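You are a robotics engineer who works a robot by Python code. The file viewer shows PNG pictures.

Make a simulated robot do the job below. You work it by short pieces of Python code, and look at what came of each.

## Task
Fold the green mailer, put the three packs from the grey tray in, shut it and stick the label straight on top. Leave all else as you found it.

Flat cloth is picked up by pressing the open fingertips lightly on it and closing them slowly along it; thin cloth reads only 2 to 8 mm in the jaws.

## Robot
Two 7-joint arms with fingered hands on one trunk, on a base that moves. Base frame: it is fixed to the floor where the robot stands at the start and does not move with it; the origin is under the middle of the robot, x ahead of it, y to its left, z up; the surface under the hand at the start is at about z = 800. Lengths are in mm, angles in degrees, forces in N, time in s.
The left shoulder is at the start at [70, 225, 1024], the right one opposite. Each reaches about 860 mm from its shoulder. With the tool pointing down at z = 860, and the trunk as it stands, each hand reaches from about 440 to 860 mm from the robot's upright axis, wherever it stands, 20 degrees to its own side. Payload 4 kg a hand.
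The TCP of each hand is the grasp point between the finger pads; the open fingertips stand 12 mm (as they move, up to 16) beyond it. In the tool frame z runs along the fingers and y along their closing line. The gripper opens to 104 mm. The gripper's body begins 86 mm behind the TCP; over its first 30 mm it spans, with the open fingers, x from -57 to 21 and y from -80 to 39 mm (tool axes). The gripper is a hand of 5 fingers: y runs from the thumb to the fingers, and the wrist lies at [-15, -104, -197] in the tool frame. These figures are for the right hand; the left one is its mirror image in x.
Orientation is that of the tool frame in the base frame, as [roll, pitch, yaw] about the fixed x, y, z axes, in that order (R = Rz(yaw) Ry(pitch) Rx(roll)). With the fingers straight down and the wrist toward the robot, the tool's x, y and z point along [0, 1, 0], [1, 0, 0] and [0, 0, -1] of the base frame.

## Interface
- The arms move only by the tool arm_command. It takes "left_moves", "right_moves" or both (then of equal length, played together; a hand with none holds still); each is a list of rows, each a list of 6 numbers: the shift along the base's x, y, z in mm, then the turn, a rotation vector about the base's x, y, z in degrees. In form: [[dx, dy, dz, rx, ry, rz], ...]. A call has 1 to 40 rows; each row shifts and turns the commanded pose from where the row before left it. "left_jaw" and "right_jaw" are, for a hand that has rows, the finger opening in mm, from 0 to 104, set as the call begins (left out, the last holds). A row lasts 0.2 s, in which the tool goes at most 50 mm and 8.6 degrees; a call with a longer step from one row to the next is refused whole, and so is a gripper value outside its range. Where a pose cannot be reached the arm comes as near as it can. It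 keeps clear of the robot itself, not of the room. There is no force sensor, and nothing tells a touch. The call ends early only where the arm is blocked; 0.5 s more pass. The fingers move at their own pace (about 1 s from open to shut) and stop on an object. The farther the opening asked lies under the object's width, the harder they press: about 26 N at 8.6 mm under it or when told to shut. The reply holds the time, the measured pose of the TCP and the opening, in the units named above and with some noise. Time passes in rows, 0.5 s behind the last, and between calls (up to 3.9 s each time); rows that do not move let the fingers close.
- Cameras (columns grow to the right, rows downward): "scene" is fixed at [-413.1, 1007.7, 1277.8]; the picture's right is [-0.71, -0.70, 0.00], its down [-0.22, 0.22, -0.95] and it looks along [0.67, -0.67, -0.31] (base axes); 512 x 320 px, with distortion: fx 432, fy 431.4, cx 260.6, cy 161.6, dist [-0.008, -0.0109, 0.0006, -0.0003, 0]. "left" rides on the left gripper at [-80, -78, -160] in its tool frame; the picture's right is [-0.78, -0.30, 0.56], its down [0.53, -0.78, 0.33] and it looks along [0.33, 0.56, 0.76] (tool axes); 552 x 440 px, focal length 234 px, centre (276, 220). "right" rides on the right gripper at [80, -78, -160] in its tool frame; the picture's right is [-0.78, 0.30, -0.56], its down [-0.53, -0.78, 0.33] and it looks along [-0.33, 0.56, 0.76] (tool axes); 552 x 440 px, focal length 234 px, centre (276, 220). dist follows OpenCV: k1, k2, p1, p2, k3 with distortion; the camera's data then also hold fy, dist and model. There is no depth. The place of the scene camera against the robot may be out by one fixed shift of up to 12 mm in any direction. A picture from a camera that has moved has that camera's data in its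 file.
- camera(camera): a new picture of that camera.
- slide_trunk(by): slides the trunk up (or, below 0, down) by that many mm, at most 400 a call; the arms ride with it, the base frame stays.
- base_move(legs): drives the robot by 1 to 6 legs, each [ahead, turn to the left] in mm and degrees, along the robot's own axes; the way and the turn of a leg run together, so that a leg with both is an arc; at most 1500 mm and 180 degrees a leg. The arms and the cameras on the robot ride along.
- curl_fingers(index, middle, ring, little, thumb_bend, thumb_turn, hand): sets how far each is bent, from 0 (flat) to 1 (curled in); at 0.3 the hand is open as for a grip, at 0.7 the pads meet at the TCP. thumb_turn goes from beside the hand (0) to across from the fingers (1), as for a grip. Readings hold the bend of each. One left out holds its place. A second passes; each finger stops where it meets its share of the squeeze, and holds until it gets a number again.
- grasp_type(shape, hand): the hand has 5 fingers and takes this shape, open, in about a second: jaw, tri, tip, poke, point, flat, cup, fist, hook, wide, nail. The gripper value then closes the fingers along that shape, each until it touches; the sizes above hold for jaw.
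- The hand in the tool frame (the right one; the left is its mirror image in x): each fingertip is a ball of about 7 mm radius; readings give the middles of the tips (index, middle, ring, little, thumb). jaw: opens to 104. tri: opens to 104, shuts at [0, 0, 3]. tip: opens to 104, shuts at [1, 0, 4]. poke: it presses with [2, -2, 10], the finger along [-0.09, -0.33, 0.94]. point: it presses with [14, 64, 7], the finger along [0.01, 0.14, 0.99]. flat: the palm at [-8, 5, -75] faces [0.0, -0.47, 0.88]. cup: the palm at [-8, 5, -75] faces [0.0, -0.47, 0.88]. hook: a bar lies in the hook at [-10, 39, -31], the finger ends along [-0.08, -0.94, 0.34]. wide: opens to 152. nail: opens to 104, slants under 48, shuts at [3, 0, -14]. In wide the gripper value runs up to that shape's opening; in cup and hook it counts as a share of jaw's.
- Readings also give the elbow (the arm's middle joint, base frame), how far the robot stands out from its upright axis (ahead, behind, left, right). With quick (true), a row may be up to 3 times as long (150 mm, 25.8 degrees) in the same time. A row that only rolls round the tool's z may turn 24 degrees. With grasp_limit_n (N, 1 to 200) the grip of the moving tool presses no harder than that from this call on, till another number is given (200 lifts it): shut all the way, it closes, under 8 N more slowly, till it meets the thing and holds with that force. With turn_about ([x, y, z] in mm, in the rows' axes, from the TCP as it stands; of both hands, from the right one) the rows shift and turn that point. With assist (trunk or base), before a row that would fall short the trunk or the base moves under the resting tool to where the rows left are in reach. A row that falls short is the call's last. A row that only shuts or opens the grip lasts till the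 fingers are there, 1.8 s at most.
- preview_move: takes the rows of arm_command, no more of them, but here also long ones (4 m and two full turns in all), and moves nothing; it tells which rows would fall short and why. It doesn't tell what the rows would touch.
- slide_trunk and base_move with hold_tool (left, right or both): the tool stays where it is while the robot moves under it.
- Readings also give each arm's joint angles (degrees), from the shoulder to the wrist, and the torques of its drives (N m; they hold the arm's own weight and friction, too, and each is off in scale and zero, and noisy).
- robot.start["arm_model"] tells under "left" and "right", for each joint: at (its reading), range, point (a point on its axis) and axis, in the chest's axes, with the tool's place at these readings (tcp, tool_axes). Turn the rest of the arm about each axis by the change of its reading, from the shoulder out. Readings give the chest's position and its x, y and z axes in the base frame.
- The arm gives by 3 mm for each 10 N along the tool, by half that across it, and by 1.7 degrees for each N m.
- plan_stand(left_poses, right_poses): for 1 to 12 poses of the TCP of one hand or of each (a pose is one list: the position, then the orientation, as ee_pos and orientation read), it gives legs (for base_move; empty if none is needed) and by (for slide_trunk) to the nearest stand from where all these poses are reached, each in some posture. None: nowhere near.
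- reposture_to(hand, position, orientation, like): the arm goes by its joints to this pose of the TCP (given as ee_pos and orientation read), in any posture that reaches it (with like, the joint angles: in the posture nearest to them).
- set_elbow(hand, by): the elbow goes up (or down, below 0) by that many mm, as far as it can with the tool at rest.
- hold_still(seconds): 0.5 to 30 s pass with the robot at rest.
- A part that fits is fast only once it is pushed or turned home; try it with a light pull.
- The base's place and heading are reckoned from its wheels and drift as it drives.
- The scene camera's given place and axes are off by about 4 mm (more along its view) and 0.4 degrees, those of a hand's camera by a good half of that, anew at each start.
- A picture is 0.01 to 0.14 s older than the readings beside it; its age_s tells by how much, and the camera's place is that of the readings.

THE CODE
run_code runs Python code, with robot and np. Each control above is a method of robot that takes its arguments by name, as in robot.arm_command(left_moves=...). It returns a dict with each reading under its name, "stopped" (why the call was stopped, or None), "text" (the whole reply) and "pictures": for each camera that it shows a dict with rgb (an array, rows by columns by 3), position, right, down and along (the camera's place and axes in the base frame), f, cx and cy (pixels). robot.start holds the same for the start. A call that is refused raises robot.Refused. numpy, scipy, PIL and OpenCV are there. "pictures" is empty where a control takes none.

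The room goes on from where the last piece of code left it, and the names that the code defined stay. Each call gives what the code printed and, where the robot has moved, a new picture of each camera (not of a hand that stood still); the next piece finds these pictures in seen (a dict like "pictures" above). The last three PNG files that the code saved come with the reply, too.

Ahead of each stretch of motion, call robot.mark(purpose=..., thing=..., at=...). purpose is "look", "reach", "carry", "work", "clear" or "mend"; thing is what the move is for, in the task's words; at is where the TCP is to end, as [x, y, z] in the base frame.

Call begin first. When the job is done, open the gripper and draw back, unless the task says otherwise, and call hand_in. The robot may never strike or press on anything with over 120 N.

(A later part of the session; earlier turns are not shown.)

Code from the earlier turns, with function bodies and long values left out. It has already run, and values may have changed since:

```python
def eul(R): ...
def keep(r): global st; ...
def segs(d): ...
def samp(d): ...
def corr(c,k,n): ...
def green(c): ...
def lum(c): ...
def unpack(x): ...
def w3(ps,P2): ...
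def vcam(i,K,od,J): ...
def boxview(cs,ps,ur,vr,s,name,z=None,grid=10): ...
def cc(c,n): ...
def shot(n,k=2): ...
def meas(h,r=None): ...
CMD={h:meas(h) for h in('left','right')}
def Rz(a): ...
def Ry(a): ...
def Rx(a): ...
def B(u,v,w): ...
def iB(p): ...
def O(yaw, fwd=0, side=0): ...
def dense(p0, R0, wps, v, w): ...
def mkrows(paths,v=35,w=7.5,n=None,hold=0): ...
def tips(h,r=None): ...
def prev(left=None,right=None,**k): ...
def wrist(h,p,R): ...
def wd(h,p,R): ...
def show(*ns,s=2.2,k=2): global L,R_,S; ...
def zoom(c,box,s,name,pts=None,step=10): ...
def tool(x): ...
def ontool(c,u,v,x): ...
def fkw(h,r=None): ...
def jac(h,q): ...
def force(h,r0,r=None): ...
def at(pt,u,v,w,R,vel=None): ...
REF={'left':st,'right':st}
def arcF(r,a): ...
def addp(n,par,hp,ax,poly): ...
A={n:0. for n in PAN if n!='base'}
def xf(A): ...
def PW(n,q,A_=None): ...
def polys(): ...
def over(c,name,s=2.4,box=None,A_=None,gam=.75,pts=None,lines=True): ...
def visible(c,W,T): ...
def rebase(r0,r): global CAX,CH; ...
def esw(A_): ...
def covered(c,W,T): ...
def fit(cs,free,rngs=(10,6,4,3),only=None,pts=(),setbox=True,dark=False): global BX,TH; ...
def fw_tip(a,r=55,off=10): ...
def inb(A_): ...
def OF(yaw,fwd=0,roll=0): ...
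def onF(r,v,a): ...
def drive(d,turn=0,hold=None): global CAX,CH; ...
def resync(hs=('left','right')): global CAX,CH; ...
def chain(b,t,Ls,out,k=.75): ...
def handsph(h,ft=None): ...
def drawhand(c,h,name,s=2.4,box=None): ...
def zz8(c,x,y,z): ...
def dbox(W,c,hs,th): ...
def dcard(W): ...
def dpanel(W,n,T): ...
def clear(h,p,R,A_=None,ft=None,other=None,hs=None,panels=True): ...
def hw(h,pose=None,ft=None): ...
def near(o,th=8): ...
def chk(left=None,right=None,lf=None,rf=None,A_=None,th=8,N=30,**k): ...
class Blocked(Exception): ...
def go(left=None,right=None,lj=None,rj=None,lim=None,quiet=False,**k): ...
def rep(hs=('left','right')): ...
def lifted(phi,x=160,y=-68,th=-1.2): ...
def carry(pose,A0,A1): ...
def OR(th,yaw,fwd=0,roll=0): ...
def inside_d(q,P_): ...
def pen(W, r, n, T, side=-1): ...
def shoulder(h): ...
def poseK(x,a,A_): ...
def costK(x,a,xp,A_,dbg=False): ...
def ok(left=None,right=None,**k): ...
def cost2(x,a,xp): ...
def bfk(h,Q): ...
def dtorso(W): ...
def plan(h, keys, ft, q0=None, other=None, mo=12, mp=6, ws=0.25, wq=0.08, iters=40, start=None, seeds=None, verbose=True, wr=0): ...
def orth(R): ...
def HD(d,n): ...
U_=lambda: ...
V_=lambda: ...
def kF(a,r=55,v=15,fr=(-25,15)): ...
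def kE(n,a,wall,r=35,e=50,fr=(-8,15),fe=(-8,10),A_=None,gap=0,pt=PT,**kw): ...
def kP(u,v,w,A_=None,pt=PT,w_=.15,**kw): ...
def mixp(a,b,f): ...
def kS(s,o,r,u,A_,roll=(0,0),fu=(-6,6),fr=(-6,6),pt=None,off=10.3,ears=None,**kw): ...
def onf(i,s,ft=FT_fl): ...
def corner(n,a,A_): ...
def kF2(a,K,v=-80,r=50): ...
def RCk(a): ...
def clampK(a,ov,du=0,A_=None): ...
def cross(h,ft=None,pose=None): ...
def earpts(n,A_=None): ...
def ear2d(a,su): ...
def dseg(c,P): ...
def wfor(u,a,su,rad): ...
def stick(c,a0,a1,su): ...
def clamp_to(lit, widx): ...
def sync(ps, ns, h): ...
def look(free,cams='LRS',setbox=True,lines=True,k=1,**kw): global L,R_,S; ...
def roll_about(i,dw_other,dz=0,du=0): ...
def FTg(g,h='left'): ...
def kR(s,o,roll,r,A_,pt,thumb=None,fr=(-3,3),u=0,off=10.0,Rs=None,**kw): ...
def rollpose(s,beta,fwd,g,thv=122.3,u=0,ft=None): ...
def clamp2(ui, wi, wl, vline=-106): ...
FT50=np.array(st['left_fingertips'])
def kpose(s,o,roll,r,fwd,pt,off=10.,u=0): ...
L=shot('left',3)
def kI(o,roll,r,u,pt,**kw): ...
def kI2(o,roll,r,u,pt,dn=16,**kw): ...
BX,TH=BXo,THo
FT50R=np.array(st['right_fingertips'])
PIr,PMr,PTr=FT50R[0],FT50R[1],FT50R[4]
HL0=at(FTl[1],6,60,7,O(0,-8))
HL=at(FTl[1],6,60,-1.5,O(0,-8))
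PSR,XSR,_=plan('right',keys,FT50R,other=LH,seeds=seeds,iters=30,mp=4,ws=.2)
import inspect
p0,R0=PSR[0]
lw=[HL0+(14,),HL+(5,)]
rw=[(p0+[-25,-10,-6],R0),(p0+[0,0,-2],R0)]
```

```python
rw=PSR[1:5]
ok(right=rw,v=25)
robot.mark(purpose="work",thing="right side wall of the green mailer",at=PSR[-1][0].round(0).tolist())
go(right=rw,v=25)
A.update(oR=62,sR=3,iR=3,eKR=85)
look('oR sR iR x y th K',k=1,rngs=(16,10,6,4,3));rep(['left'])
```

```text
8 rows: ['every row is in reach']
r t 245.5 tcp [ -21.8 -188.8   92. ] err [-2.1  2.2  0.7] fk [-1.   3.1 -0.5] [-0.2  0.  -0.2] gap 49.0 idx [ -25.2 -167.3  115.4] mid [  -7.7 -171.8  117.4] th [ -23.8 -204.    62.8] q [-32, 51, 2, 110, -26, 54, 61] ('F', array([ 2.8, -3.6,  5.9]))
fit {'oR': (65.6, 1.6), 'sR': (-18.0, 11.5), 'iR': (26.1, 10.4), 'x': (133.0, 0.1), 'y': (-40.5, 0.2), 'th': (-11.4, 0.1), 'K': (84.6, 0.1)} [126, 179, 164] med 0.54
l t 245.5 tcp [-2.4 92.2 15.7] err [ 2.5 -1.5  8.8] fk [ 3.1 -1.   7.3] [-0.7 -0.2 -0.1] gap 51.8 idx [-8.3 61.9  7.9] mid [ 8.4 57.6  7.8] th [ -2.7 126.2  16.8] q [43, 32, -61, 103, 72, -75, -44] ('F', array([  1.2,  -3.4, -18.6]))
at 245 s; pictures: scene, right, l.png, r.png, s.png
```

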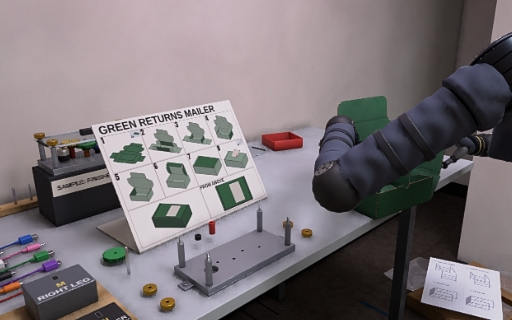

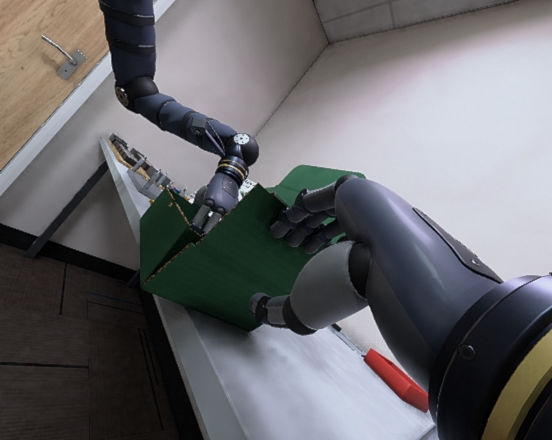

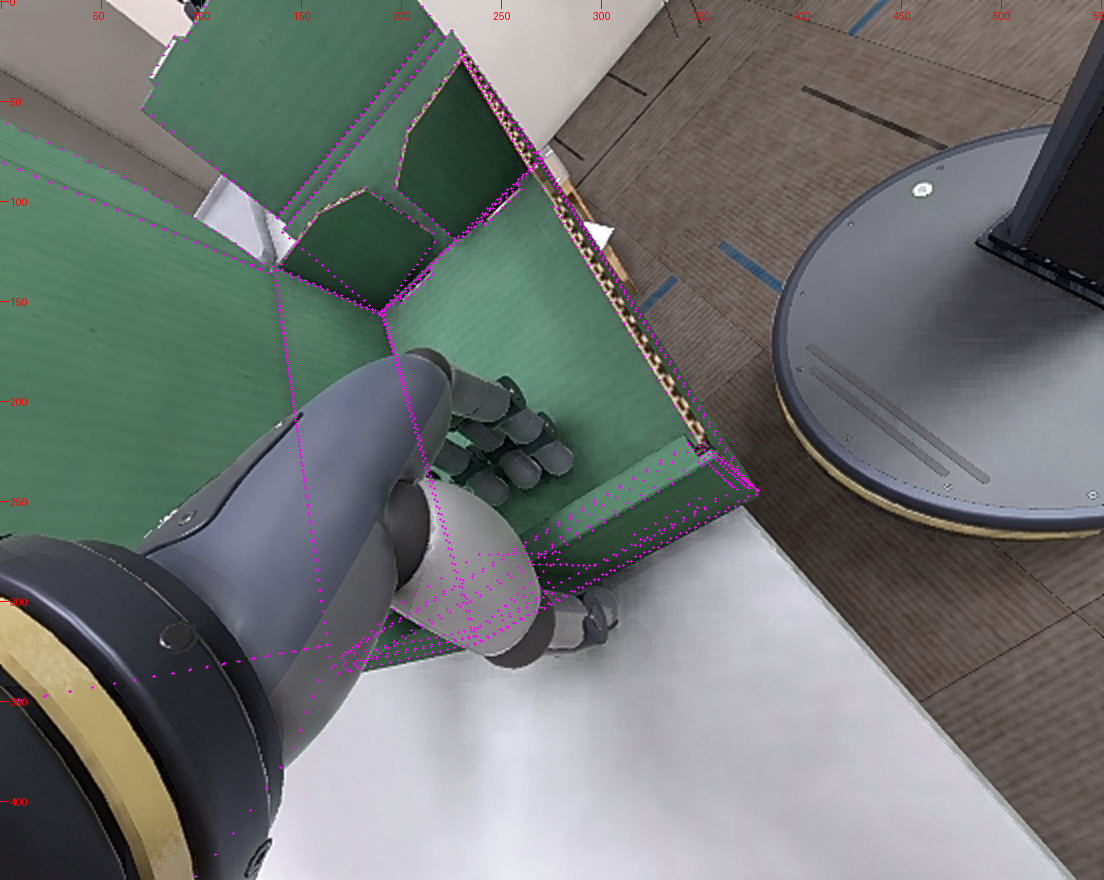

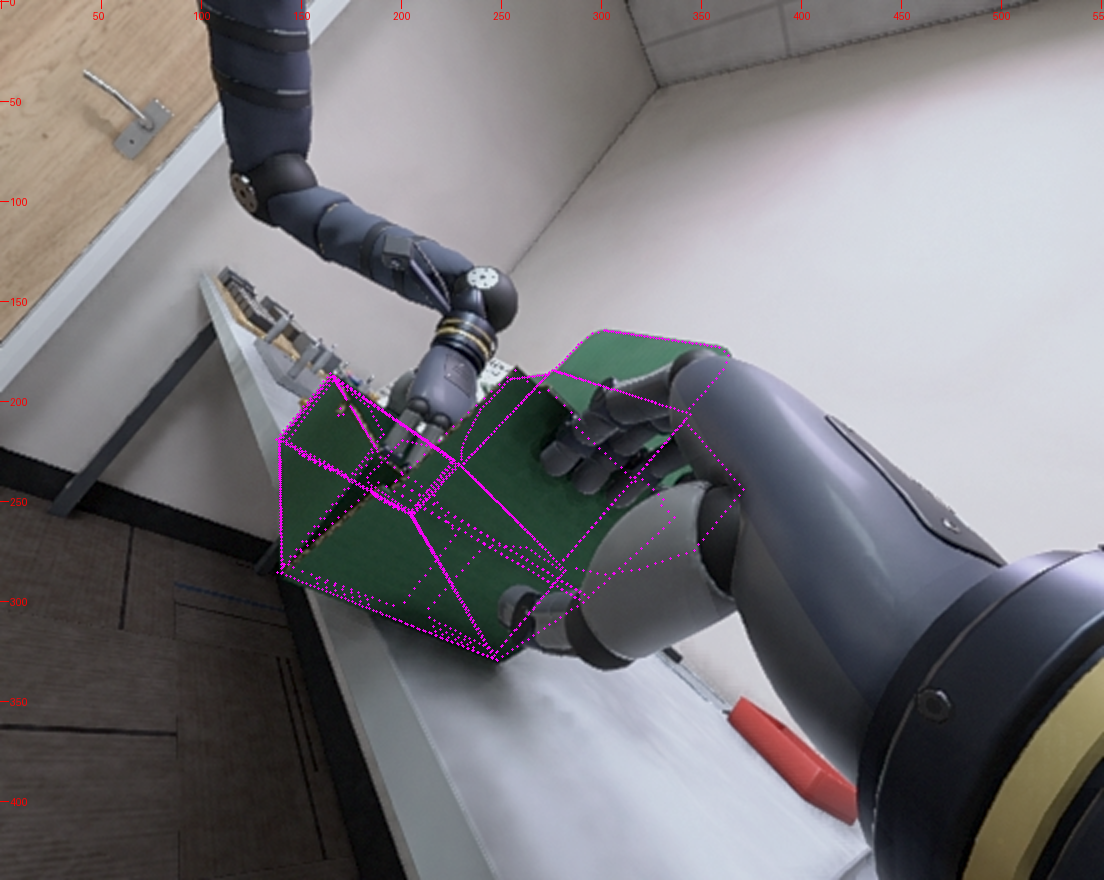

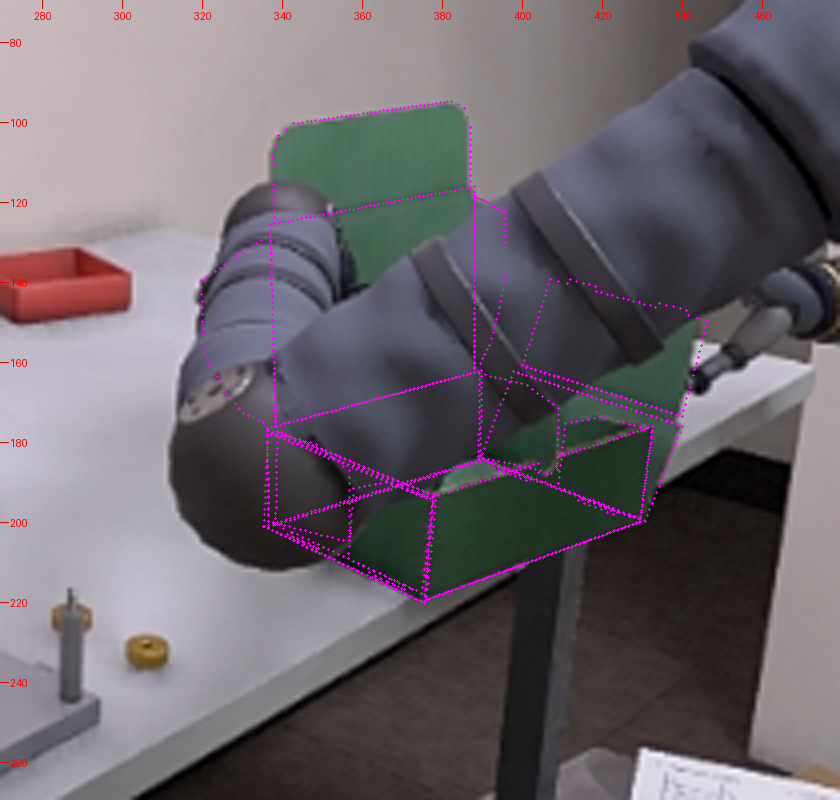

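```python
print(PMr,PTr,FT50R)
A.update(oR=66,sR=4,iR=4)
A7=dict(A)
k1,A1=kpose('R',90,45,50,42,PMr);k2,A2=kpose('R',90,66,47,36,PMr)
RP=[rollpose('R',b,f,50,thv=122,ft=FT50R) for b,f in((0,27),(18,18),(32,10),(42,4))]
for (p,R) in [PSR[5],k1,k2]+RP:
    print([iB(p+R@FT50R[i]).round(1).tolist() for i in (0,1,2,3,4)])
oth=hw('left',None,FT50)
for nm,(p,R),AA in [('5',PSR[5],{**A,'oR':88,'sR':8,'iR':8}),('k1',k1,A1),('k2',k2,A2)]+[('r%d'%b,q,{**A,'oR':90,'sR':(90+b)/2,'iR':(90+b)/2}) for b,q in zip((0,18,32,42),RP)]:
    print(nm,near(clear('right',p,R,AA,ft=FT50R,other=oth),8),clear('right',p,R,AA,ft=FT50R,other=oth)['hand'])
ok(right=[PSR[5],k1,k2]+RP)
```

```text
[-11.   31.6   3.9] [  0.  -32.9   2.7] [[  5.6  32.6   3.4]
 [-11.   31.6   3.9]
 [-27.4  32.4   0.2]
 [-40.9  34.4 -12.1]
 [  0.  -32.9   2.7]]
[[-8.0, -109.0, 133.7], [8.6, -109.8, 132.9], [24.8, -112.6, 136.1], [37.9, -121.0, 145.9], [-3.3, -152.7, 84.9]]
[[-16.6, -81.3, 119.6], [0.0, -81.7, 118.6], [16.4, -83.6, 121.9], [29.9, -90.4, 132.4], [-11.0, -130.5, 76.3]]
[[-16.6, -69.9, 104.6], [0.0, -70.4, 103.7], [16.4, -71.9, 107.1], [29.9, -77.5, 118.2], [-11.0, -123.3, 66.7]]
[[-16.6, -63.3, 79.7], [-0.0, -64.0, 78.8], [16.4, -65.0, 82.5], [29.9, -68.8, 94.3], [-11.0, -122.0, 50.6]]
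[[-16.6, -59.5, 65.0], [-0.0, -60.3, 64.2], [16.4, -60.7, 68.0], [29.9, -62.6, 80.3], [-11.0, -122.0, 45.4]]
[[-16.6, -57.4, 50.8], [0.0, -58.3, 50.1], [16.4, -58.1, 53.9], [29.9, -58.3, 66.4], [-11.0, -122.0, 40.1]]
[[-16.6, -56.6, 38.2], [-0.0, -57.6, 37.6], [16.4, -57.0, 41.4], [29.9, -55.9, 53.8], [-11.0, -122.0, 34.3]]
5 {'iR': (-1.6, 'idx3')} (151.7, 'idx3')
k1 {'iR': (-0.3, 'mid3')} (120.8, 'mid3')
k2 {'oR': (0.5, 'th3'), 'sR': (1.4, 'th3'), 'iR': (-0.3, 'mid3')} (105.3, 'mid3')
r0 {'eFR': (5.5, 'th3'), 'oR': (-0.8, 'th3'), 'iR': (-5.9, 'mid3')} (89.9, 'mid2')
r18 {'eFR': (5.5, 'th3'), 'oR': (-0.8, 'th3'), 'iR': (-4.5, 'mid3')} (79.0, 'mid2')
r32 {'eFR': (5.5, 'th3'), 'oR': (-0.8, 'th3'), 'iR': (-3.4, 'mid3')} (70.3, 'mid2')
r42 {'eFR': (5.5, 'th3'), 'oR': (-0.8, 'th3'), 'iR': (-2.7, 'mid3')} (64.4, 'mid2')
9 rows: ['every row is in reach']
at 245 s; pictures: scene
```

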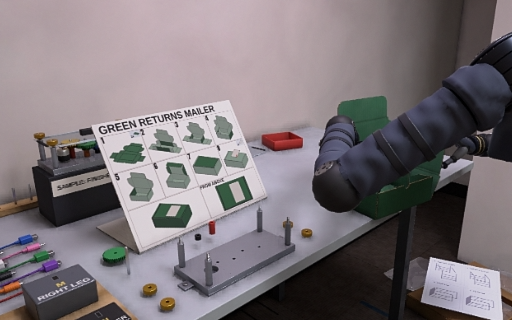

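```python
robot.mark(purpose="work",thing="right side wall of the green mailer",at=k2[0].round(0).tolist())
go(right=[PSR[5]+(22,),k1+(14,),k2+(11,)],w=6)
A.update(oR=89,sR=33,iR=33,eKR=90)
look('oR sR iR x y th K',k=1,rngs=(10,6,4,3));rep(['left'])
```

```text
r t 247.4 tcp [-13.8 -95.3  90.2] err [-2.1  3.4  2. ] fk [-0.7  3.2  0.9] [-0.2  0.  -0.1] gap 50.7 idx [-20.7 -66.5 105.5] mid [ -2.9 -66.  106.7] th [ -13.8 -120.4   68.8] q [8, 62, -34, 118, -54, 39, 100] ('F', array([  3.2, -10.5,  12. ]))
fit {'oR': (87.9, 0.5), 'sR': (60.1, 5.4), 'iR': (3.4, 5.5), 'x': (132.3, 0.1), 'y': (-43.1, 0.1), 'th': (-11.4, 0.1), 'K': (84.2, 0.1)} [129, 209, 167] med 0.53
l t 247.4 tcp [-1.9 95.8 16.3] err [ 2.9 -0.6  9.4] fk [ 3.2 -0.5  7.3] [-0.9  0.1  0. ] gap 52.3 idx [-7.5 64.1  8.6] mid [ 9.4 64.1  8.4] th [ -2.1 129.8  17.3] q [43, 32, -61, 103, 73, -76, -44] ('F', array([  0.8,  -3.3, -17.5]))
at 247 s; pictures: scene, right, l.png, r.png, s.png
```

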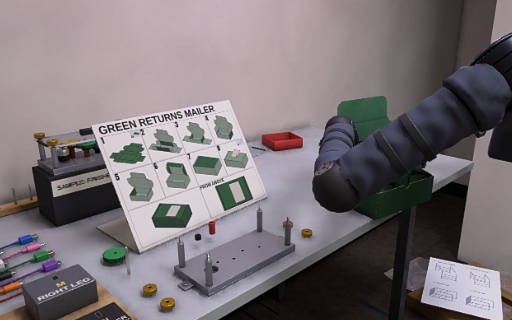

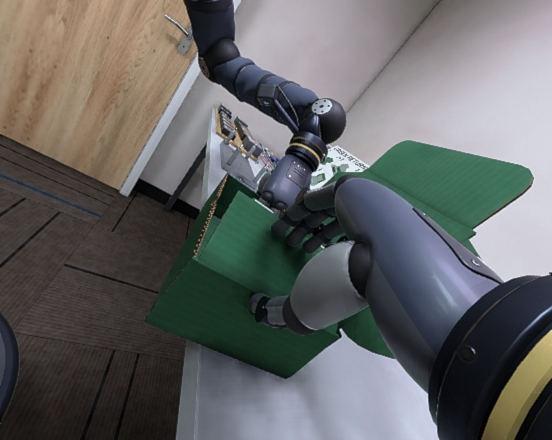

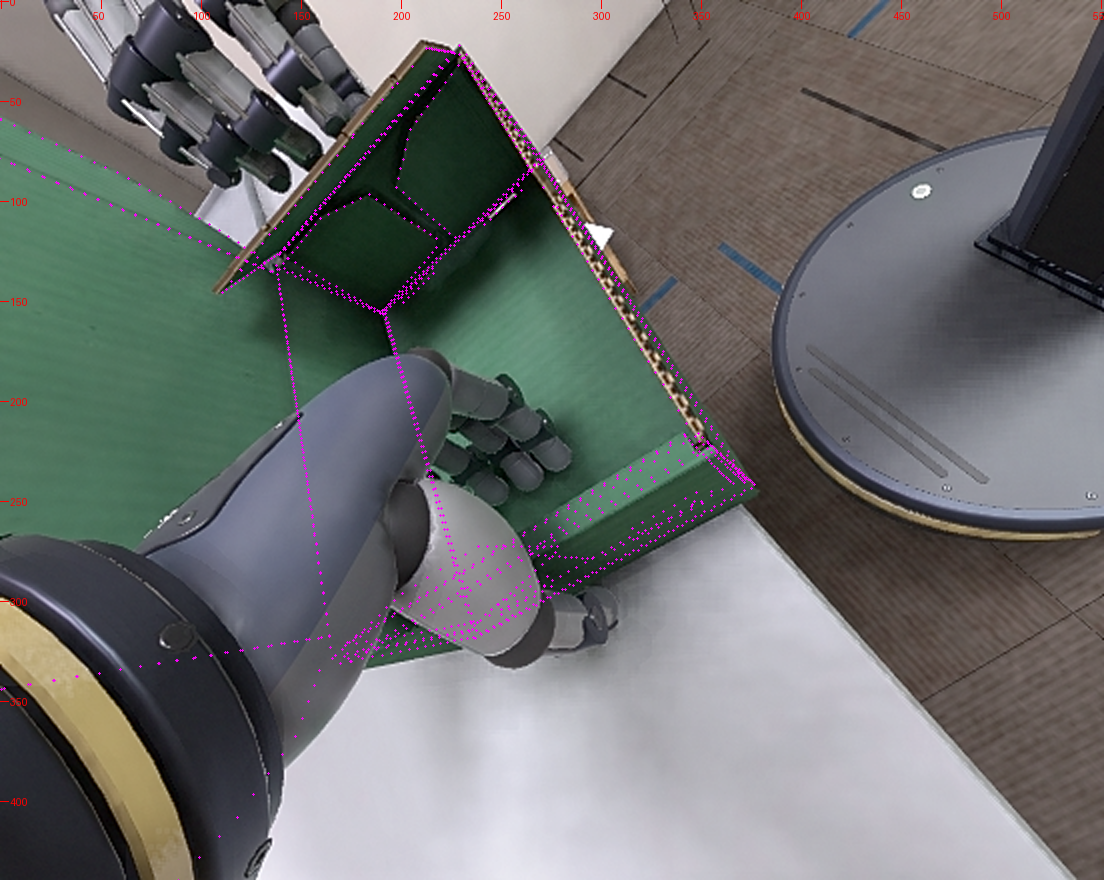

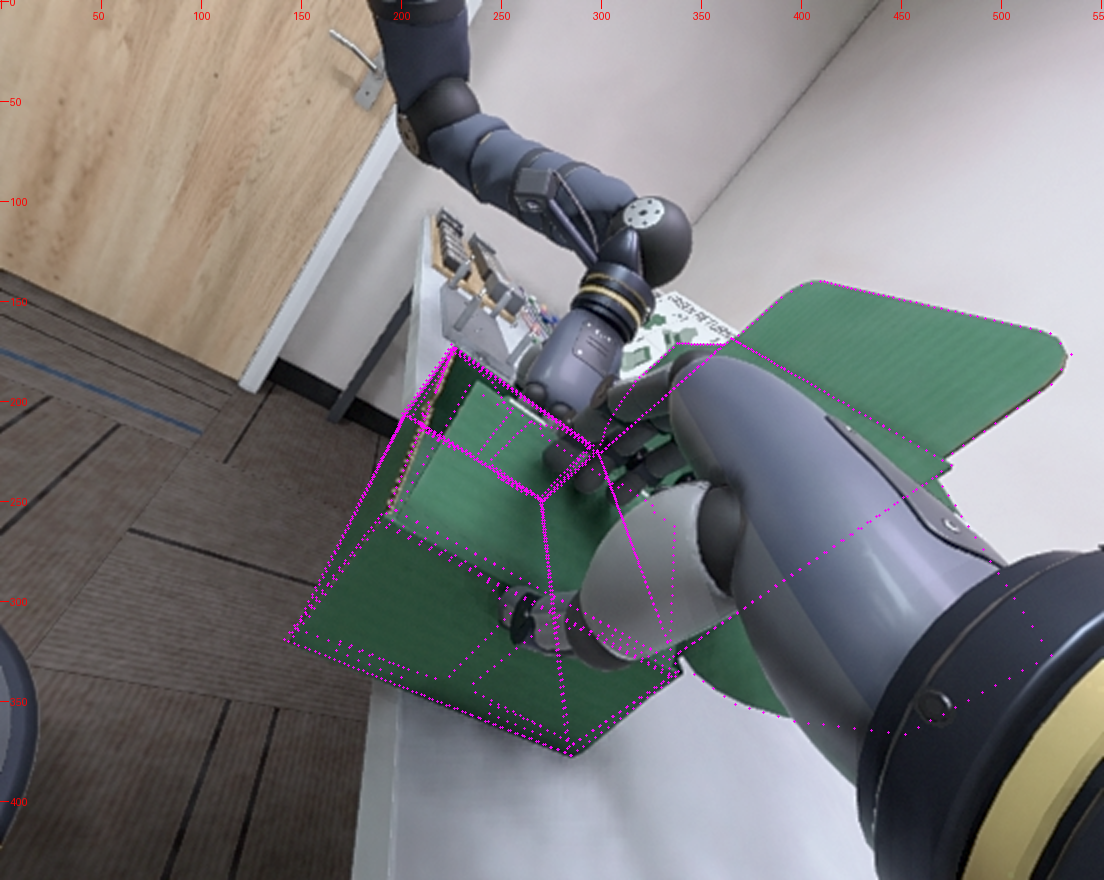

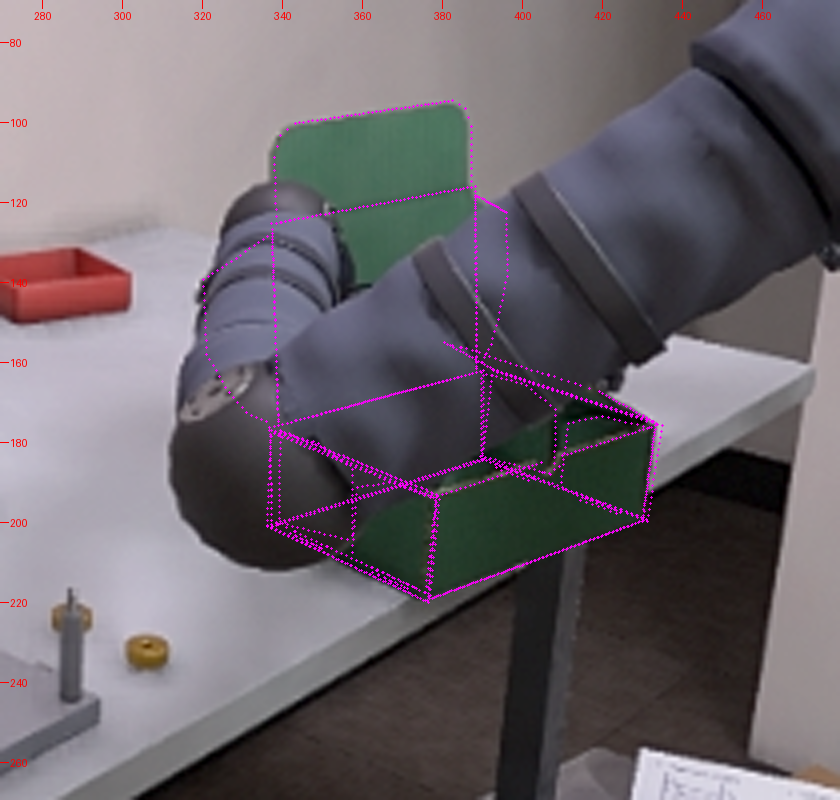

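```python
OFF=np.array([-1.5,2.8,0.])
RP=[rollpose('R',b,f,50,thv=122,ft=FT50R) for b,f in((0,27),(18,18),(32,10),(42,4))]
RP=[(p-OFF,R) for p,R in RP]
ok(right=RP,v=9,w=5)
robot.mark(purpose="work",thing="right inner wall of the green mailer",at=RP[-1][0].round(0).tolist())
go(right=RP,v=9,w=5)
A.update(oR=89,sR=70,iR=60)
look('oR sR iR x y th K',k=1,rngs=(10,6,4,3));rep(['left'])
```

```text
7 rows: ['every row is in reach']
r t 249.3 tcp [-11.6 -89.5  39.3] err [-2.1  2.7 -0. ] fk [-0.8  3.5 -1.1] [-0.  -0.2 -0.1] gap 49.7 idx [-18.5 -57.   37.1] mid [  0.  -58.4  37.6] th [ -11.6 -122.2   34.3] q [32, 56, -56, 122, -105, 53, 151] ('F', array([ 5.6, -6. , 16.6]))
fit {'oR': (88.1, 0.4), 'sR': (51.0, 2.8), 'iR': (50.4, 24.8), 'x': (132.4, 0.1), 'y': (-41.1, 0.2), 'th': (-11.5, 0.1), 'K': (85.0, 0.1)} [112, 136, 178] med 0.55
l t 249.3 tcp [-2.  93.6 16.3] err [ 2.7 -0.8  9.4] fk [ 3.5 -0.8  7.4] [-0.9  0.1  0. ] gap 52.1 idx [-7.6 61.8  8.6] mid [ 9.3 61.9  8.4] th [ -2.4 127.6  17.3] q [43, 32, -61, 103, 73, -75, -44] ('F', array([  1. ,  -2.3, -17.4]))
at 249 s; pictures: scene, right, l.png, r.png, s.png
```

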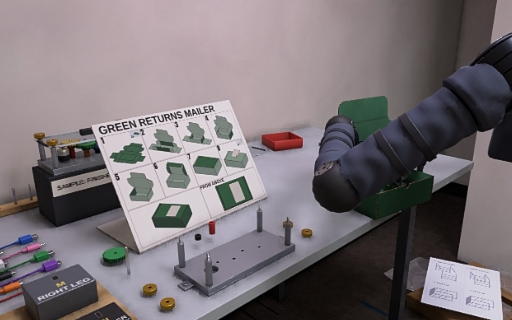

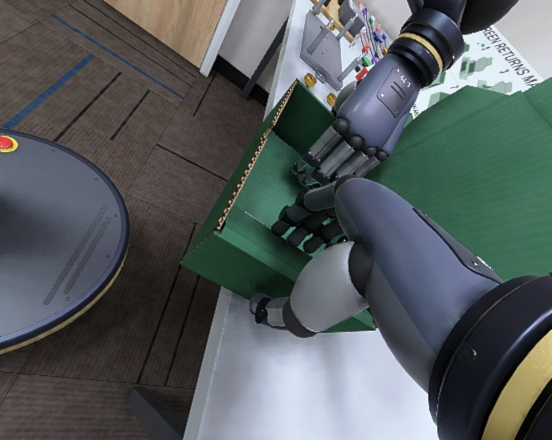

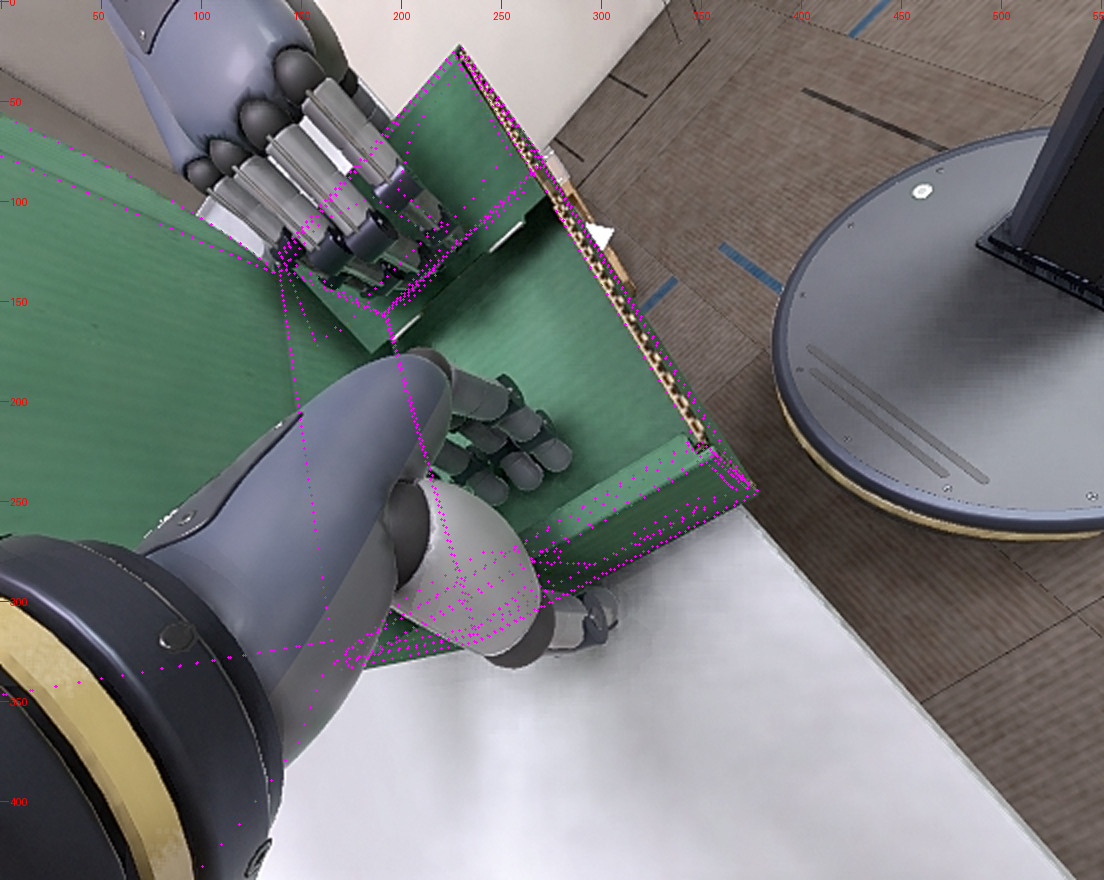

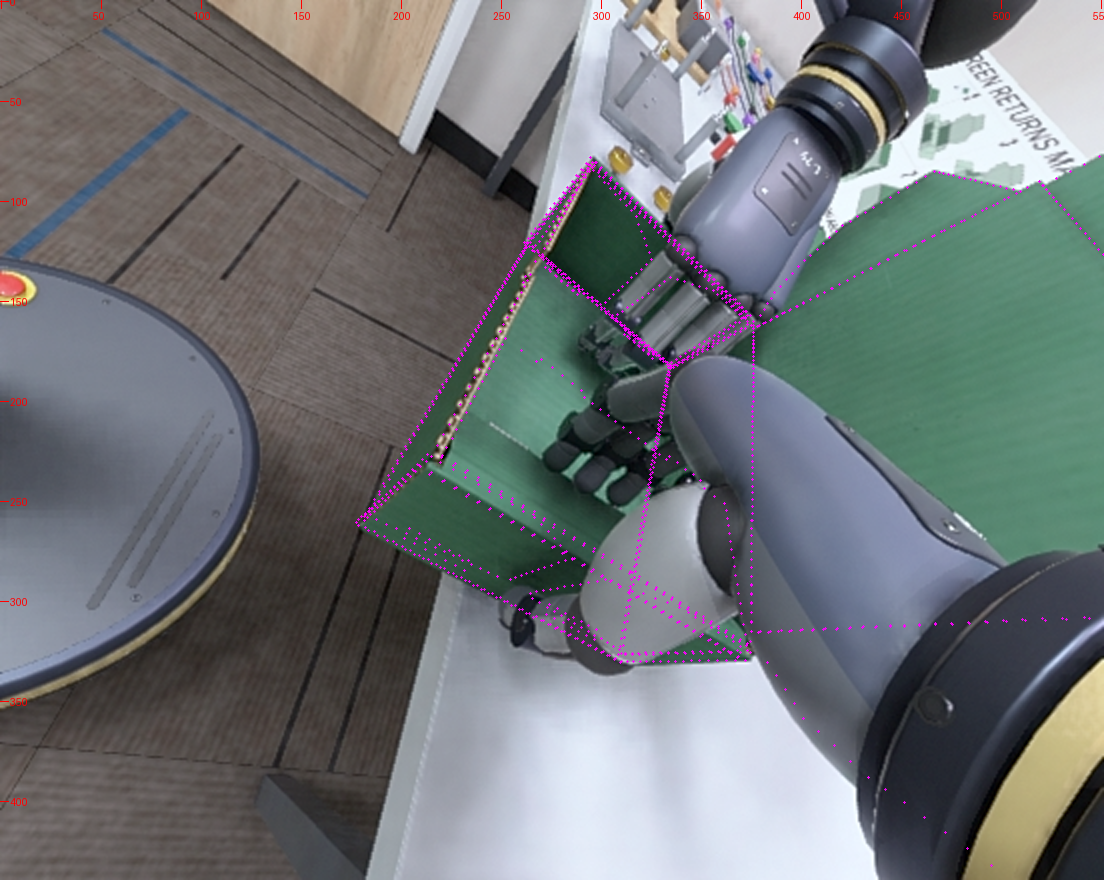

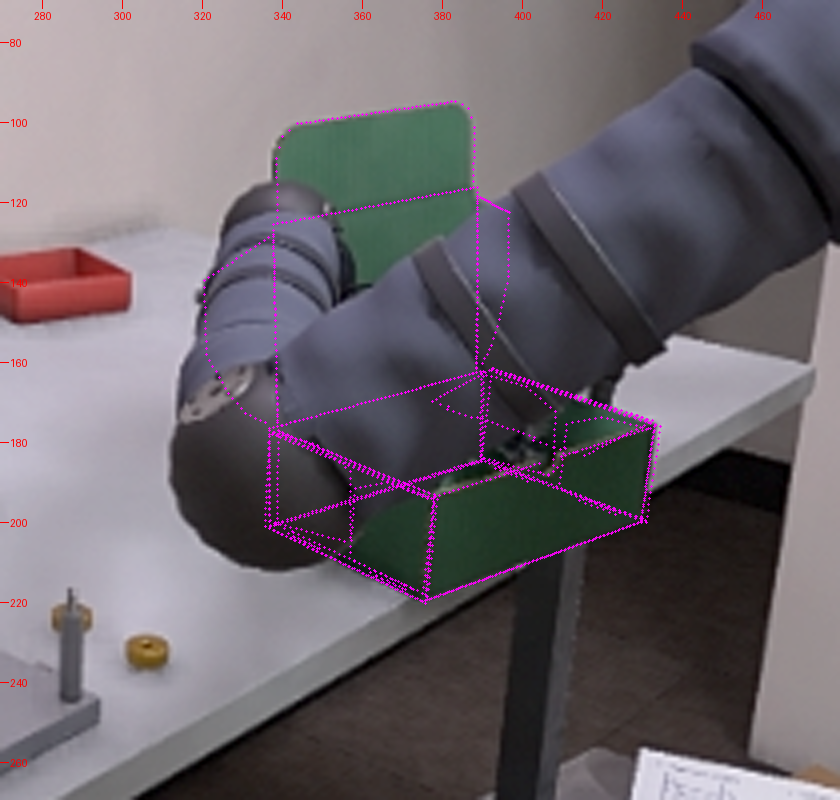

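```python
OFF=np.array([-2.,2.7,0.])
def tp(u,v,w,R):return (B(u,v,w)-OFF,R)
Rr=O(180,0)
robot.mark(purpose="work",thing="right inner wall of the green mailer",at=B(-10,-110,32).round(0).tolist())
go(right=[tp(-10.5,-96.5,35.5,O(180,2))],rj=36,lim=45,n=2)
go(right=[tp(-10,-103.5,32.5,Rr)],rj=22,n=2)
go(right=[tp(-10,-110,32,Rr)],rj=0,n=3,hold=3)
A.update(oR=89.5,sR=90,iR=90)
look('x y th K',k=2,lines=False);rep(['left'])
```

```text
r t 250.3 tcp [-11.2 -95.   35.8] err [-2.4  4.3  0.3] fk [-0.4  3.3 -0.8] [-0.2 -0.3  0.1] gap 42.1 idx [-17.3 -64.8  32.7] mid [  0.1 -64.   32.8] th [ -11.4 -119.9   32.3] q [33, 56, -56, 122, -106, 54, 152] ('F', array([ 6.5, -6.1, 17. ]))
r t 251.3 tcp [ -10.  -104.7   32.9] err [-2.3  1.5  0.4] fk [-0.6  1.8 -0.9] [-0.1 -0.2  0. ] gap 31.1 idx [-17.2 -84.2  30.7] mid [  1.1 -82.8  30.6] th [ -11.  -121.    31.7] q [33, 57, -57, 122, -107, 56, 152] ('F', array([ 5.8, -3.8, 19.7]))
r t 253.2 tcp [  -9.1 -111.6   32.2] err [-1.5  1.   0.2] fk [-1.1  1.6 -1.8] [-0.  -0.2  0. ] gap 14.1 idx [-14.8 -99.1  29. ] mid [  2.1 -98.5  30. ] th [  -9.8 -117.8   32.4] q [32, 58, -56, 122, -106, 56, 151] ('F', array([ 7. , -2.6, 18.1]))
fit {'x': (133.5, 0.2), 'y': (-40.3, 0.3), 'th': (-11.7, 0.1), 'K': (85.2, 0.1)} [103, 121, 179] med 0.6
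l t 253.2 tcp [-3.6 92.  16.2] err [ 2.2 -1.3  9.3] fk [ 3.7 -0.7  7.3] [-0.8  0.2 -0.1] gap 51.6 idx [-9.2 60.2  8.5] mid [ 7.7 60.3  8.3] th [ -4.  126.   17.3] q [43, 32, -61, 103, 73, -75, -44] ('F', array([  1.1,  -2.3, -16.5]))
at 253 s; pictures: scene, right, l.png, r.png, s.png
```

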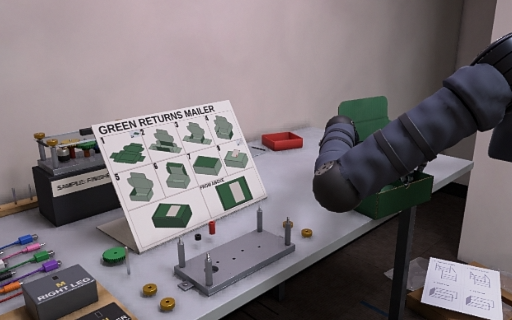

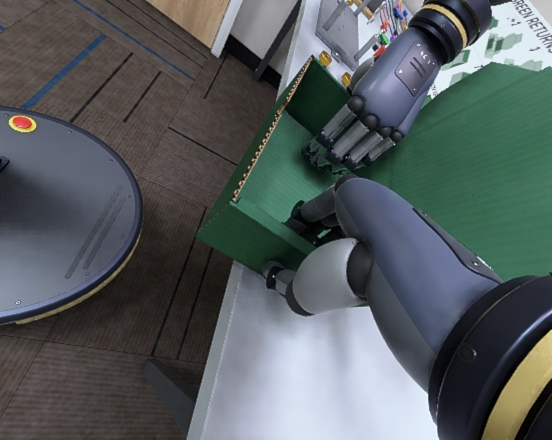

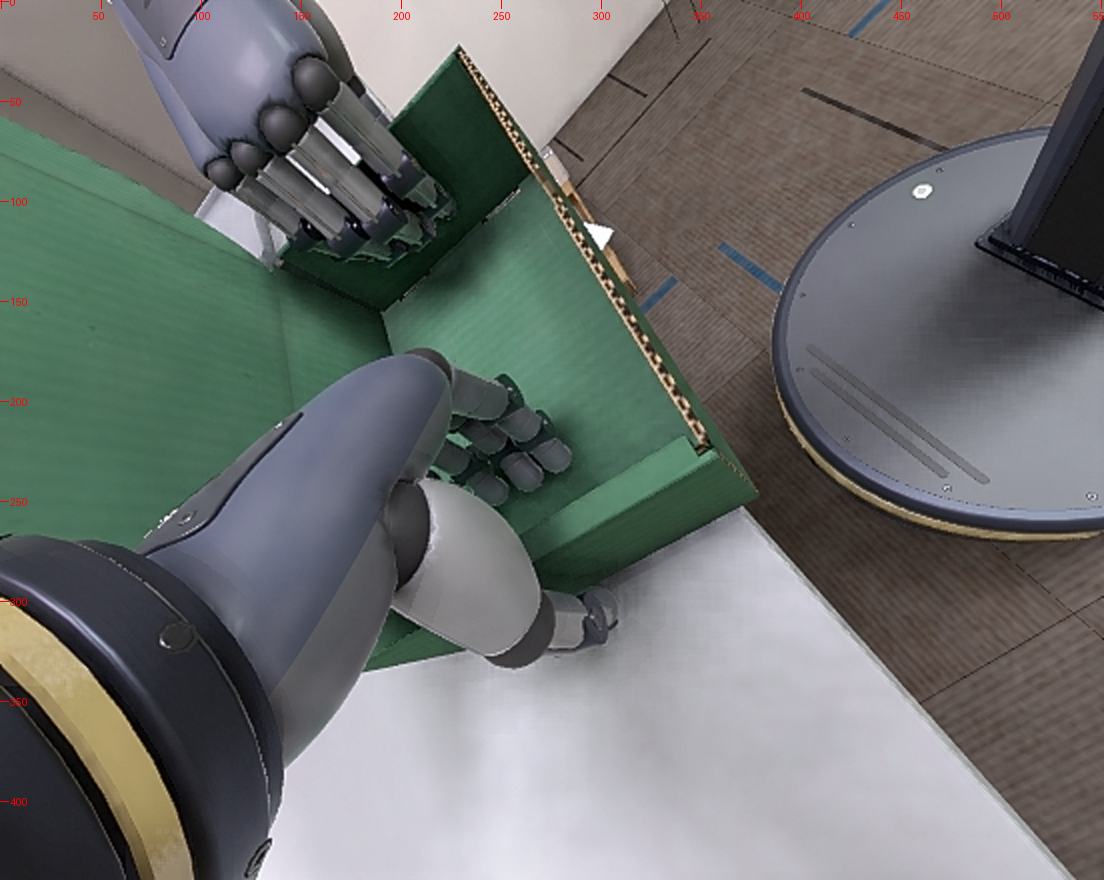

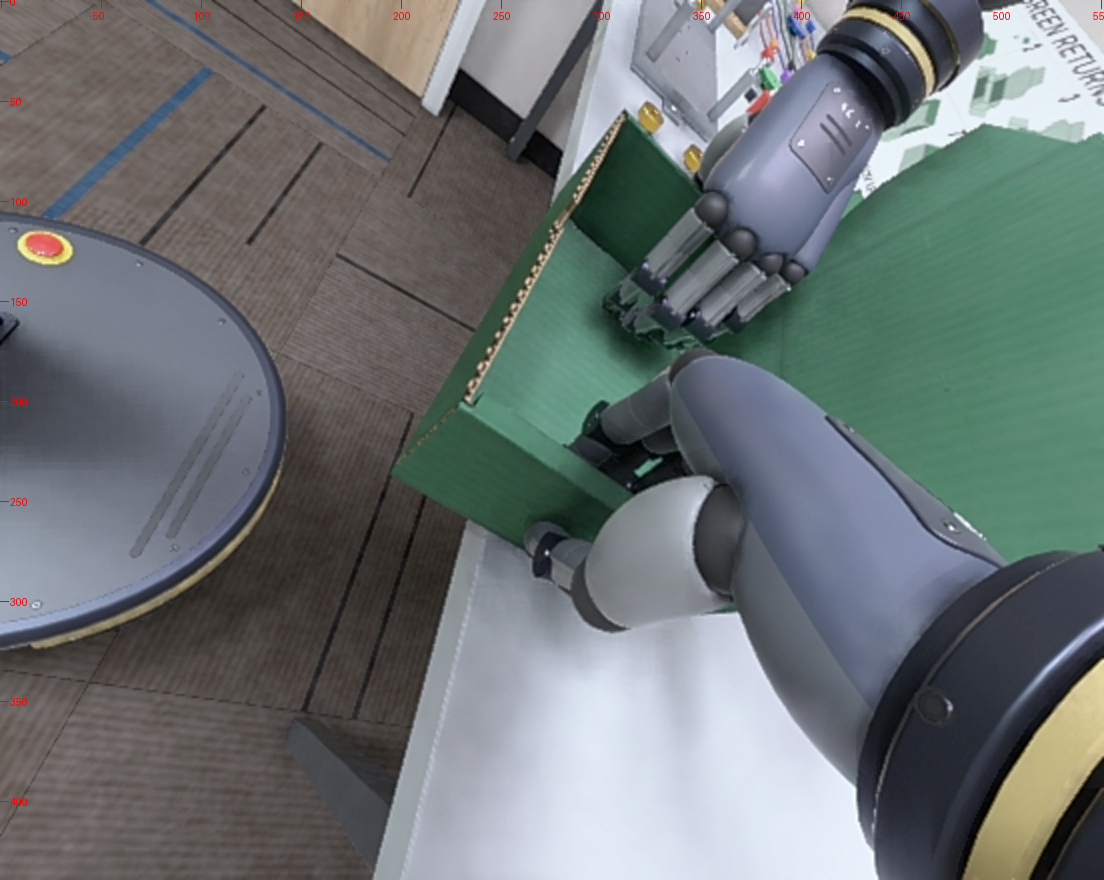

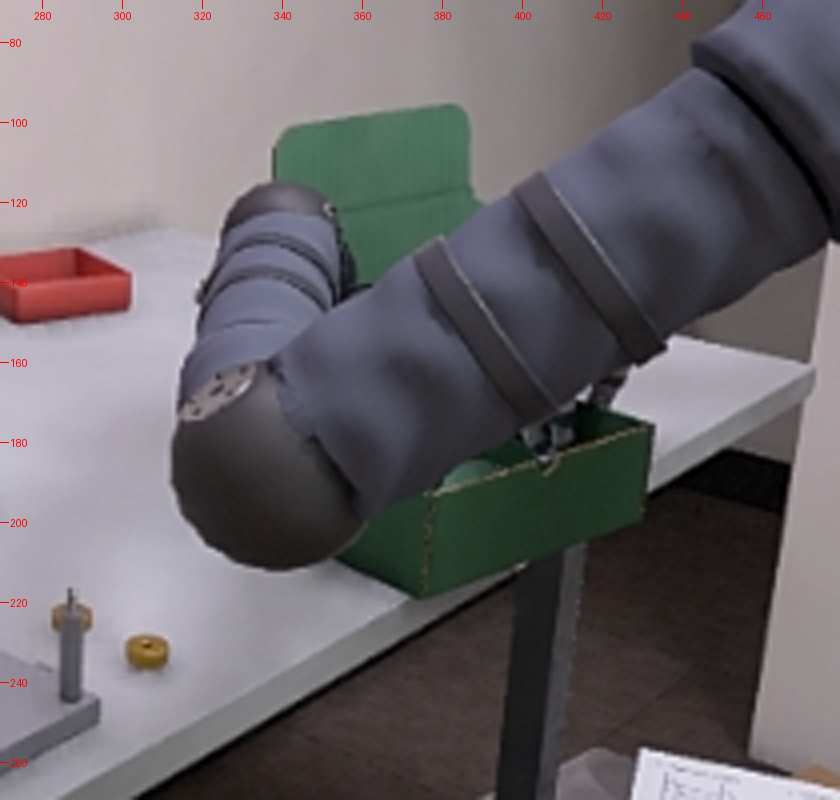

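```python
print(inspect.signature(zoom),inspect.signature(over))
over(L,'z0.png',s=8,box=(170,70,290,170),lines=False,gam=.6)
REF['right']=st
robot.mark(purpose="work",thing="right inner wall of the green mailer",at=B(-10,-110,23).round(0).tolist())
go(right=[tp(-10,-110,23,Rr)],n=3,hold=2)
L=shot('left',3);over(L,'z1.png',s=8,box=(170,70,290,170),lines=False,gam=.6)
```

```text
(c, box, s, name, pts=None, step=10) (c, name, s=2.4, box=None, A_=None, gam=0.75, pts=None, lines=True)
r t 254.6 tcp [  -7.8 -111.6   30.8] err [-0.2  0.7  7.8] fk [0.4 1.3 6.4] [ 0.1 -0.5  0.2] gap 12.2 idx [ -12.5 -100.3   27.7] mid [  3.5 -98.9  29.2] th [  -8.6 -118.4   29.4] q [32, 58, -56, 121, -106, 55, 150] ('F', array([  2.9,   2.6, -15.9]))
at 255 s; pictures: scene, z0.png, z1.png
```

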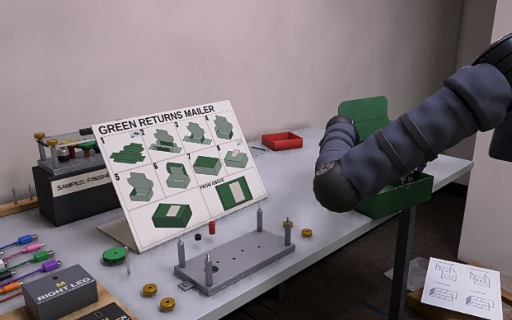

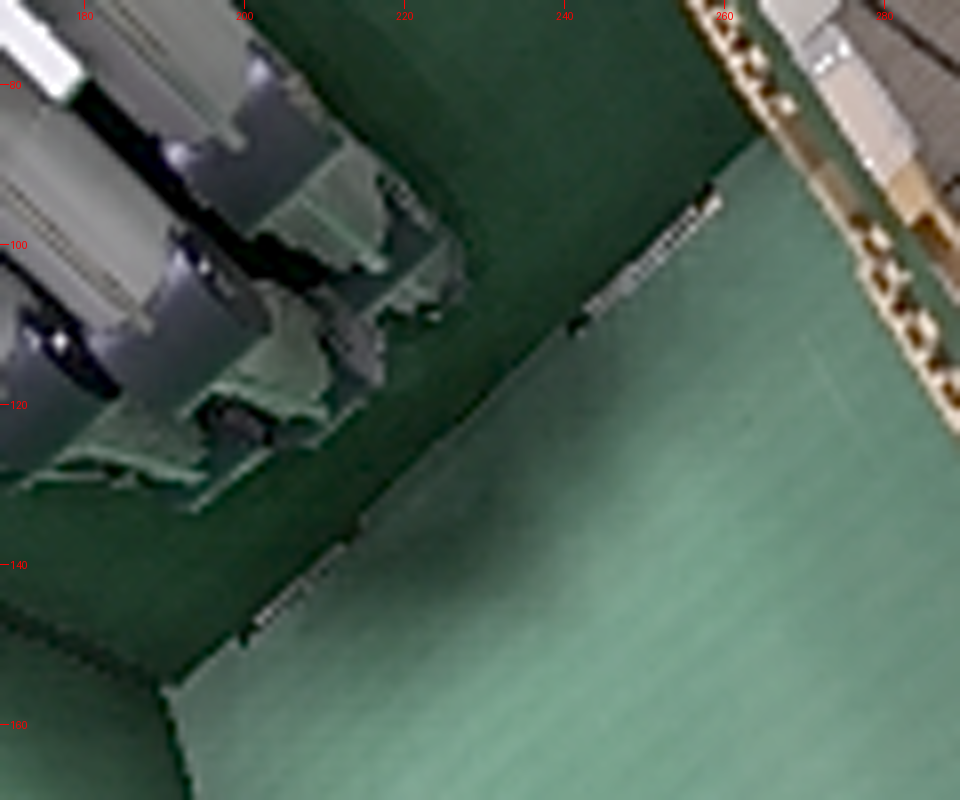

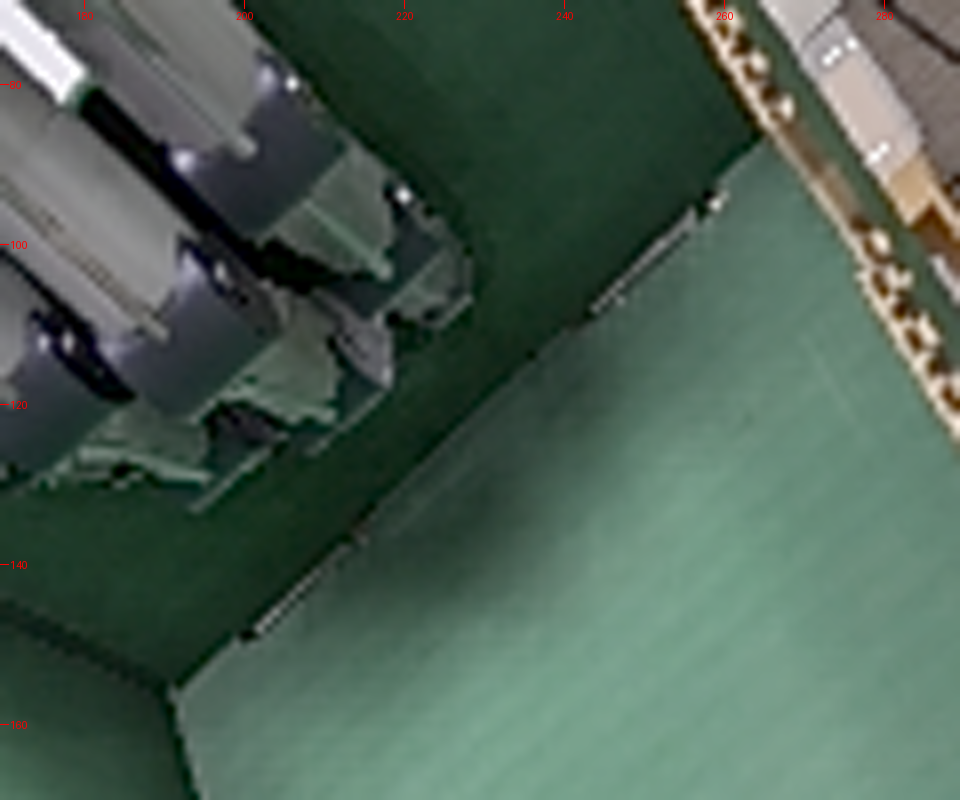

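```python
A.update(oR=89.5,sR=90,iR=90,eKR=90,eFR=90,eKL=90)
BX0=BX.copy();Aold=dict(A)
AT={**A,'x':222.,'y':-88.}
BX=np.array([222,-88,803.5])
def kT(tau,A_,ft,lid=4,r=47,v=-76,sv=-1,sup=True,**kw):
    A2={**A_,'tuck':tau,'lid':lid};T=xf(A2);Rt,tt=T['tuck'];Rl,tl=T['lid']
    def cost(p,R,el):
        q=(p+R@ft[4]-tl)@Rl
        z=(q[:,2]-7.3) if sup else np.minimum(0,q[:,2]-7.3)
        return np.array([2*z,np.maximum(0,sv*q[:,1]-90),np.maximum(0,q[:,0]-143-128),.02*(sv*q[:,1]-78)])
    return dict(pt=ft[0],p=Rt@np.array([283.7+r,v,-10.3])+tt,A=A2,touch={'tuck':-1,'lid':1},free=[(Rt@[1,0,0],-4,4),(Rt@[0,1,0],-6,10)],cost=cost,**kw)
G=56;FTt=FTg(G,'right')
HF=(at(FT50[1]*[1,1,1],10,-15,7,O(70,0)))
oth=hw('left',HF,FT50)
keys=[kT(t,AT,FTt,sup=t<100) for t in (0,30,60,90,114)]
seeds=[]
for a in (14,-8,-24,-34,-34):
    y=Rz(TH)@np.array([np.sin(np.radians(a)),0,np.cos(np.radians(a))]);z=Rz(TH)@np.array([0.3,1,0.]);z-=y*(z@y);z/=np.linalg.norm(z);seeds.append(np.c_[np.cross(y,z),y,z])
PT_,Q,c=plan('right',keys,FTt,other=oth,seeds=seeds,q0=[-20,50,0,100,-30,60,60],iters=60,mp=4)
for (p,R),k in zip(PT_,keys):
    Rl,tl=xf(k['A'])['lid'];print(iB(p).round(0),(((p+R@FTt[4])-tl)@Rl-[143,0,0]).round(1),(R.T@Rz(TH)).round(2).tolist())
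BX=BX0.copy()
```

```text
cost 57.4
0 pt [ 90. -82. 254.] e 0.4 dir [0.37 0.67 0.64] palm [-0.1   0.72 -0.69] q [18, 43, -24, 86, -6, 50, 83] {'lid': (0.3, 'th3'), 'tuck': (-2.6, 'idx2'), 'flR': (3.6, 'th3')}
1 pt [ 67. -82. 253.] e 0.6 dir [0.17 0.67 0.73] palm [ 0.14  0.71 -0.69] q [16, 36, -16, 82, -15, 62, 72] {'lid': (0.8, 'th3'), 'tuck': (-1.9, 'idx2'), 'flR': (3.5, 'th3')}
2 pt [ 48. -82. 241.] e 0.5 dir [0.01 0.66 0.75] palm [ 0.39  0.69 -0.61] q [15, 27, -7, 79, -25, 73, 62] {'lid': (0.9, 'th3'), 'tuck': (-1.6, 'idx2'), 'flR': (3.1, 'th3')}
3 pt [ 37. -67. 221.] e 0.6 dir [-0.11  0.66  0.74] palm [ 0.48  0.69 -0.54] q [17, 25, -9, 74, -27, 81, 52] {'lid': (0.9, 'th3'), 'tuck': (-0.9, 'idx2'), 'flR': (3.4, 'th2')}
4 pt [ 29. -71. 200.] e 0.0 dir [-0.2   0.64  0.74] palm [ 0.47  0.73 -0.5 ] q [20, 22, -7, 65, -30, 92, 50] {'lid': (3.0, 'th2'), 'tuck': (-0.0, 'idx3'), 'flR': (3.9, 'th2')}
[ 82. -93. 221.] [115.8 -89.2   7.8] [[-0.92, 0.19, 0.33], [0.35, 0.07, 0.93], [0.15, 0.98, -0.13]]
[ 70. -93. 219.] [112.  -89.2   8.3] [[-0.97, 0.22, 0.03], [0.04, 0.07, 1.0], [0.22, 0.97, -0.08]]
[ 59. -94. 209.] [103.5 -90.    8.4] [[-0.92, 0.3, -0.24], [-0.23, 0.07, 0.97], [0.31, 0.95, 0.0]]
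[ 53. -80. 191.] [ 88.2 -76.    8.4] [[-0.87, 0.3, -0.4], [-0.39, 0.08, 0.92], [0.31, 0.95, 0.04]]
[ 48. -81. 170.] [ 68.6 -76.1  10.9] [[-0.86, 0.25, -0.45], [-0.46, 0.04, 0.89], [0.24, 0.97, 0.08]]
at 255 s; pictures: none, as the robot has not moved
```

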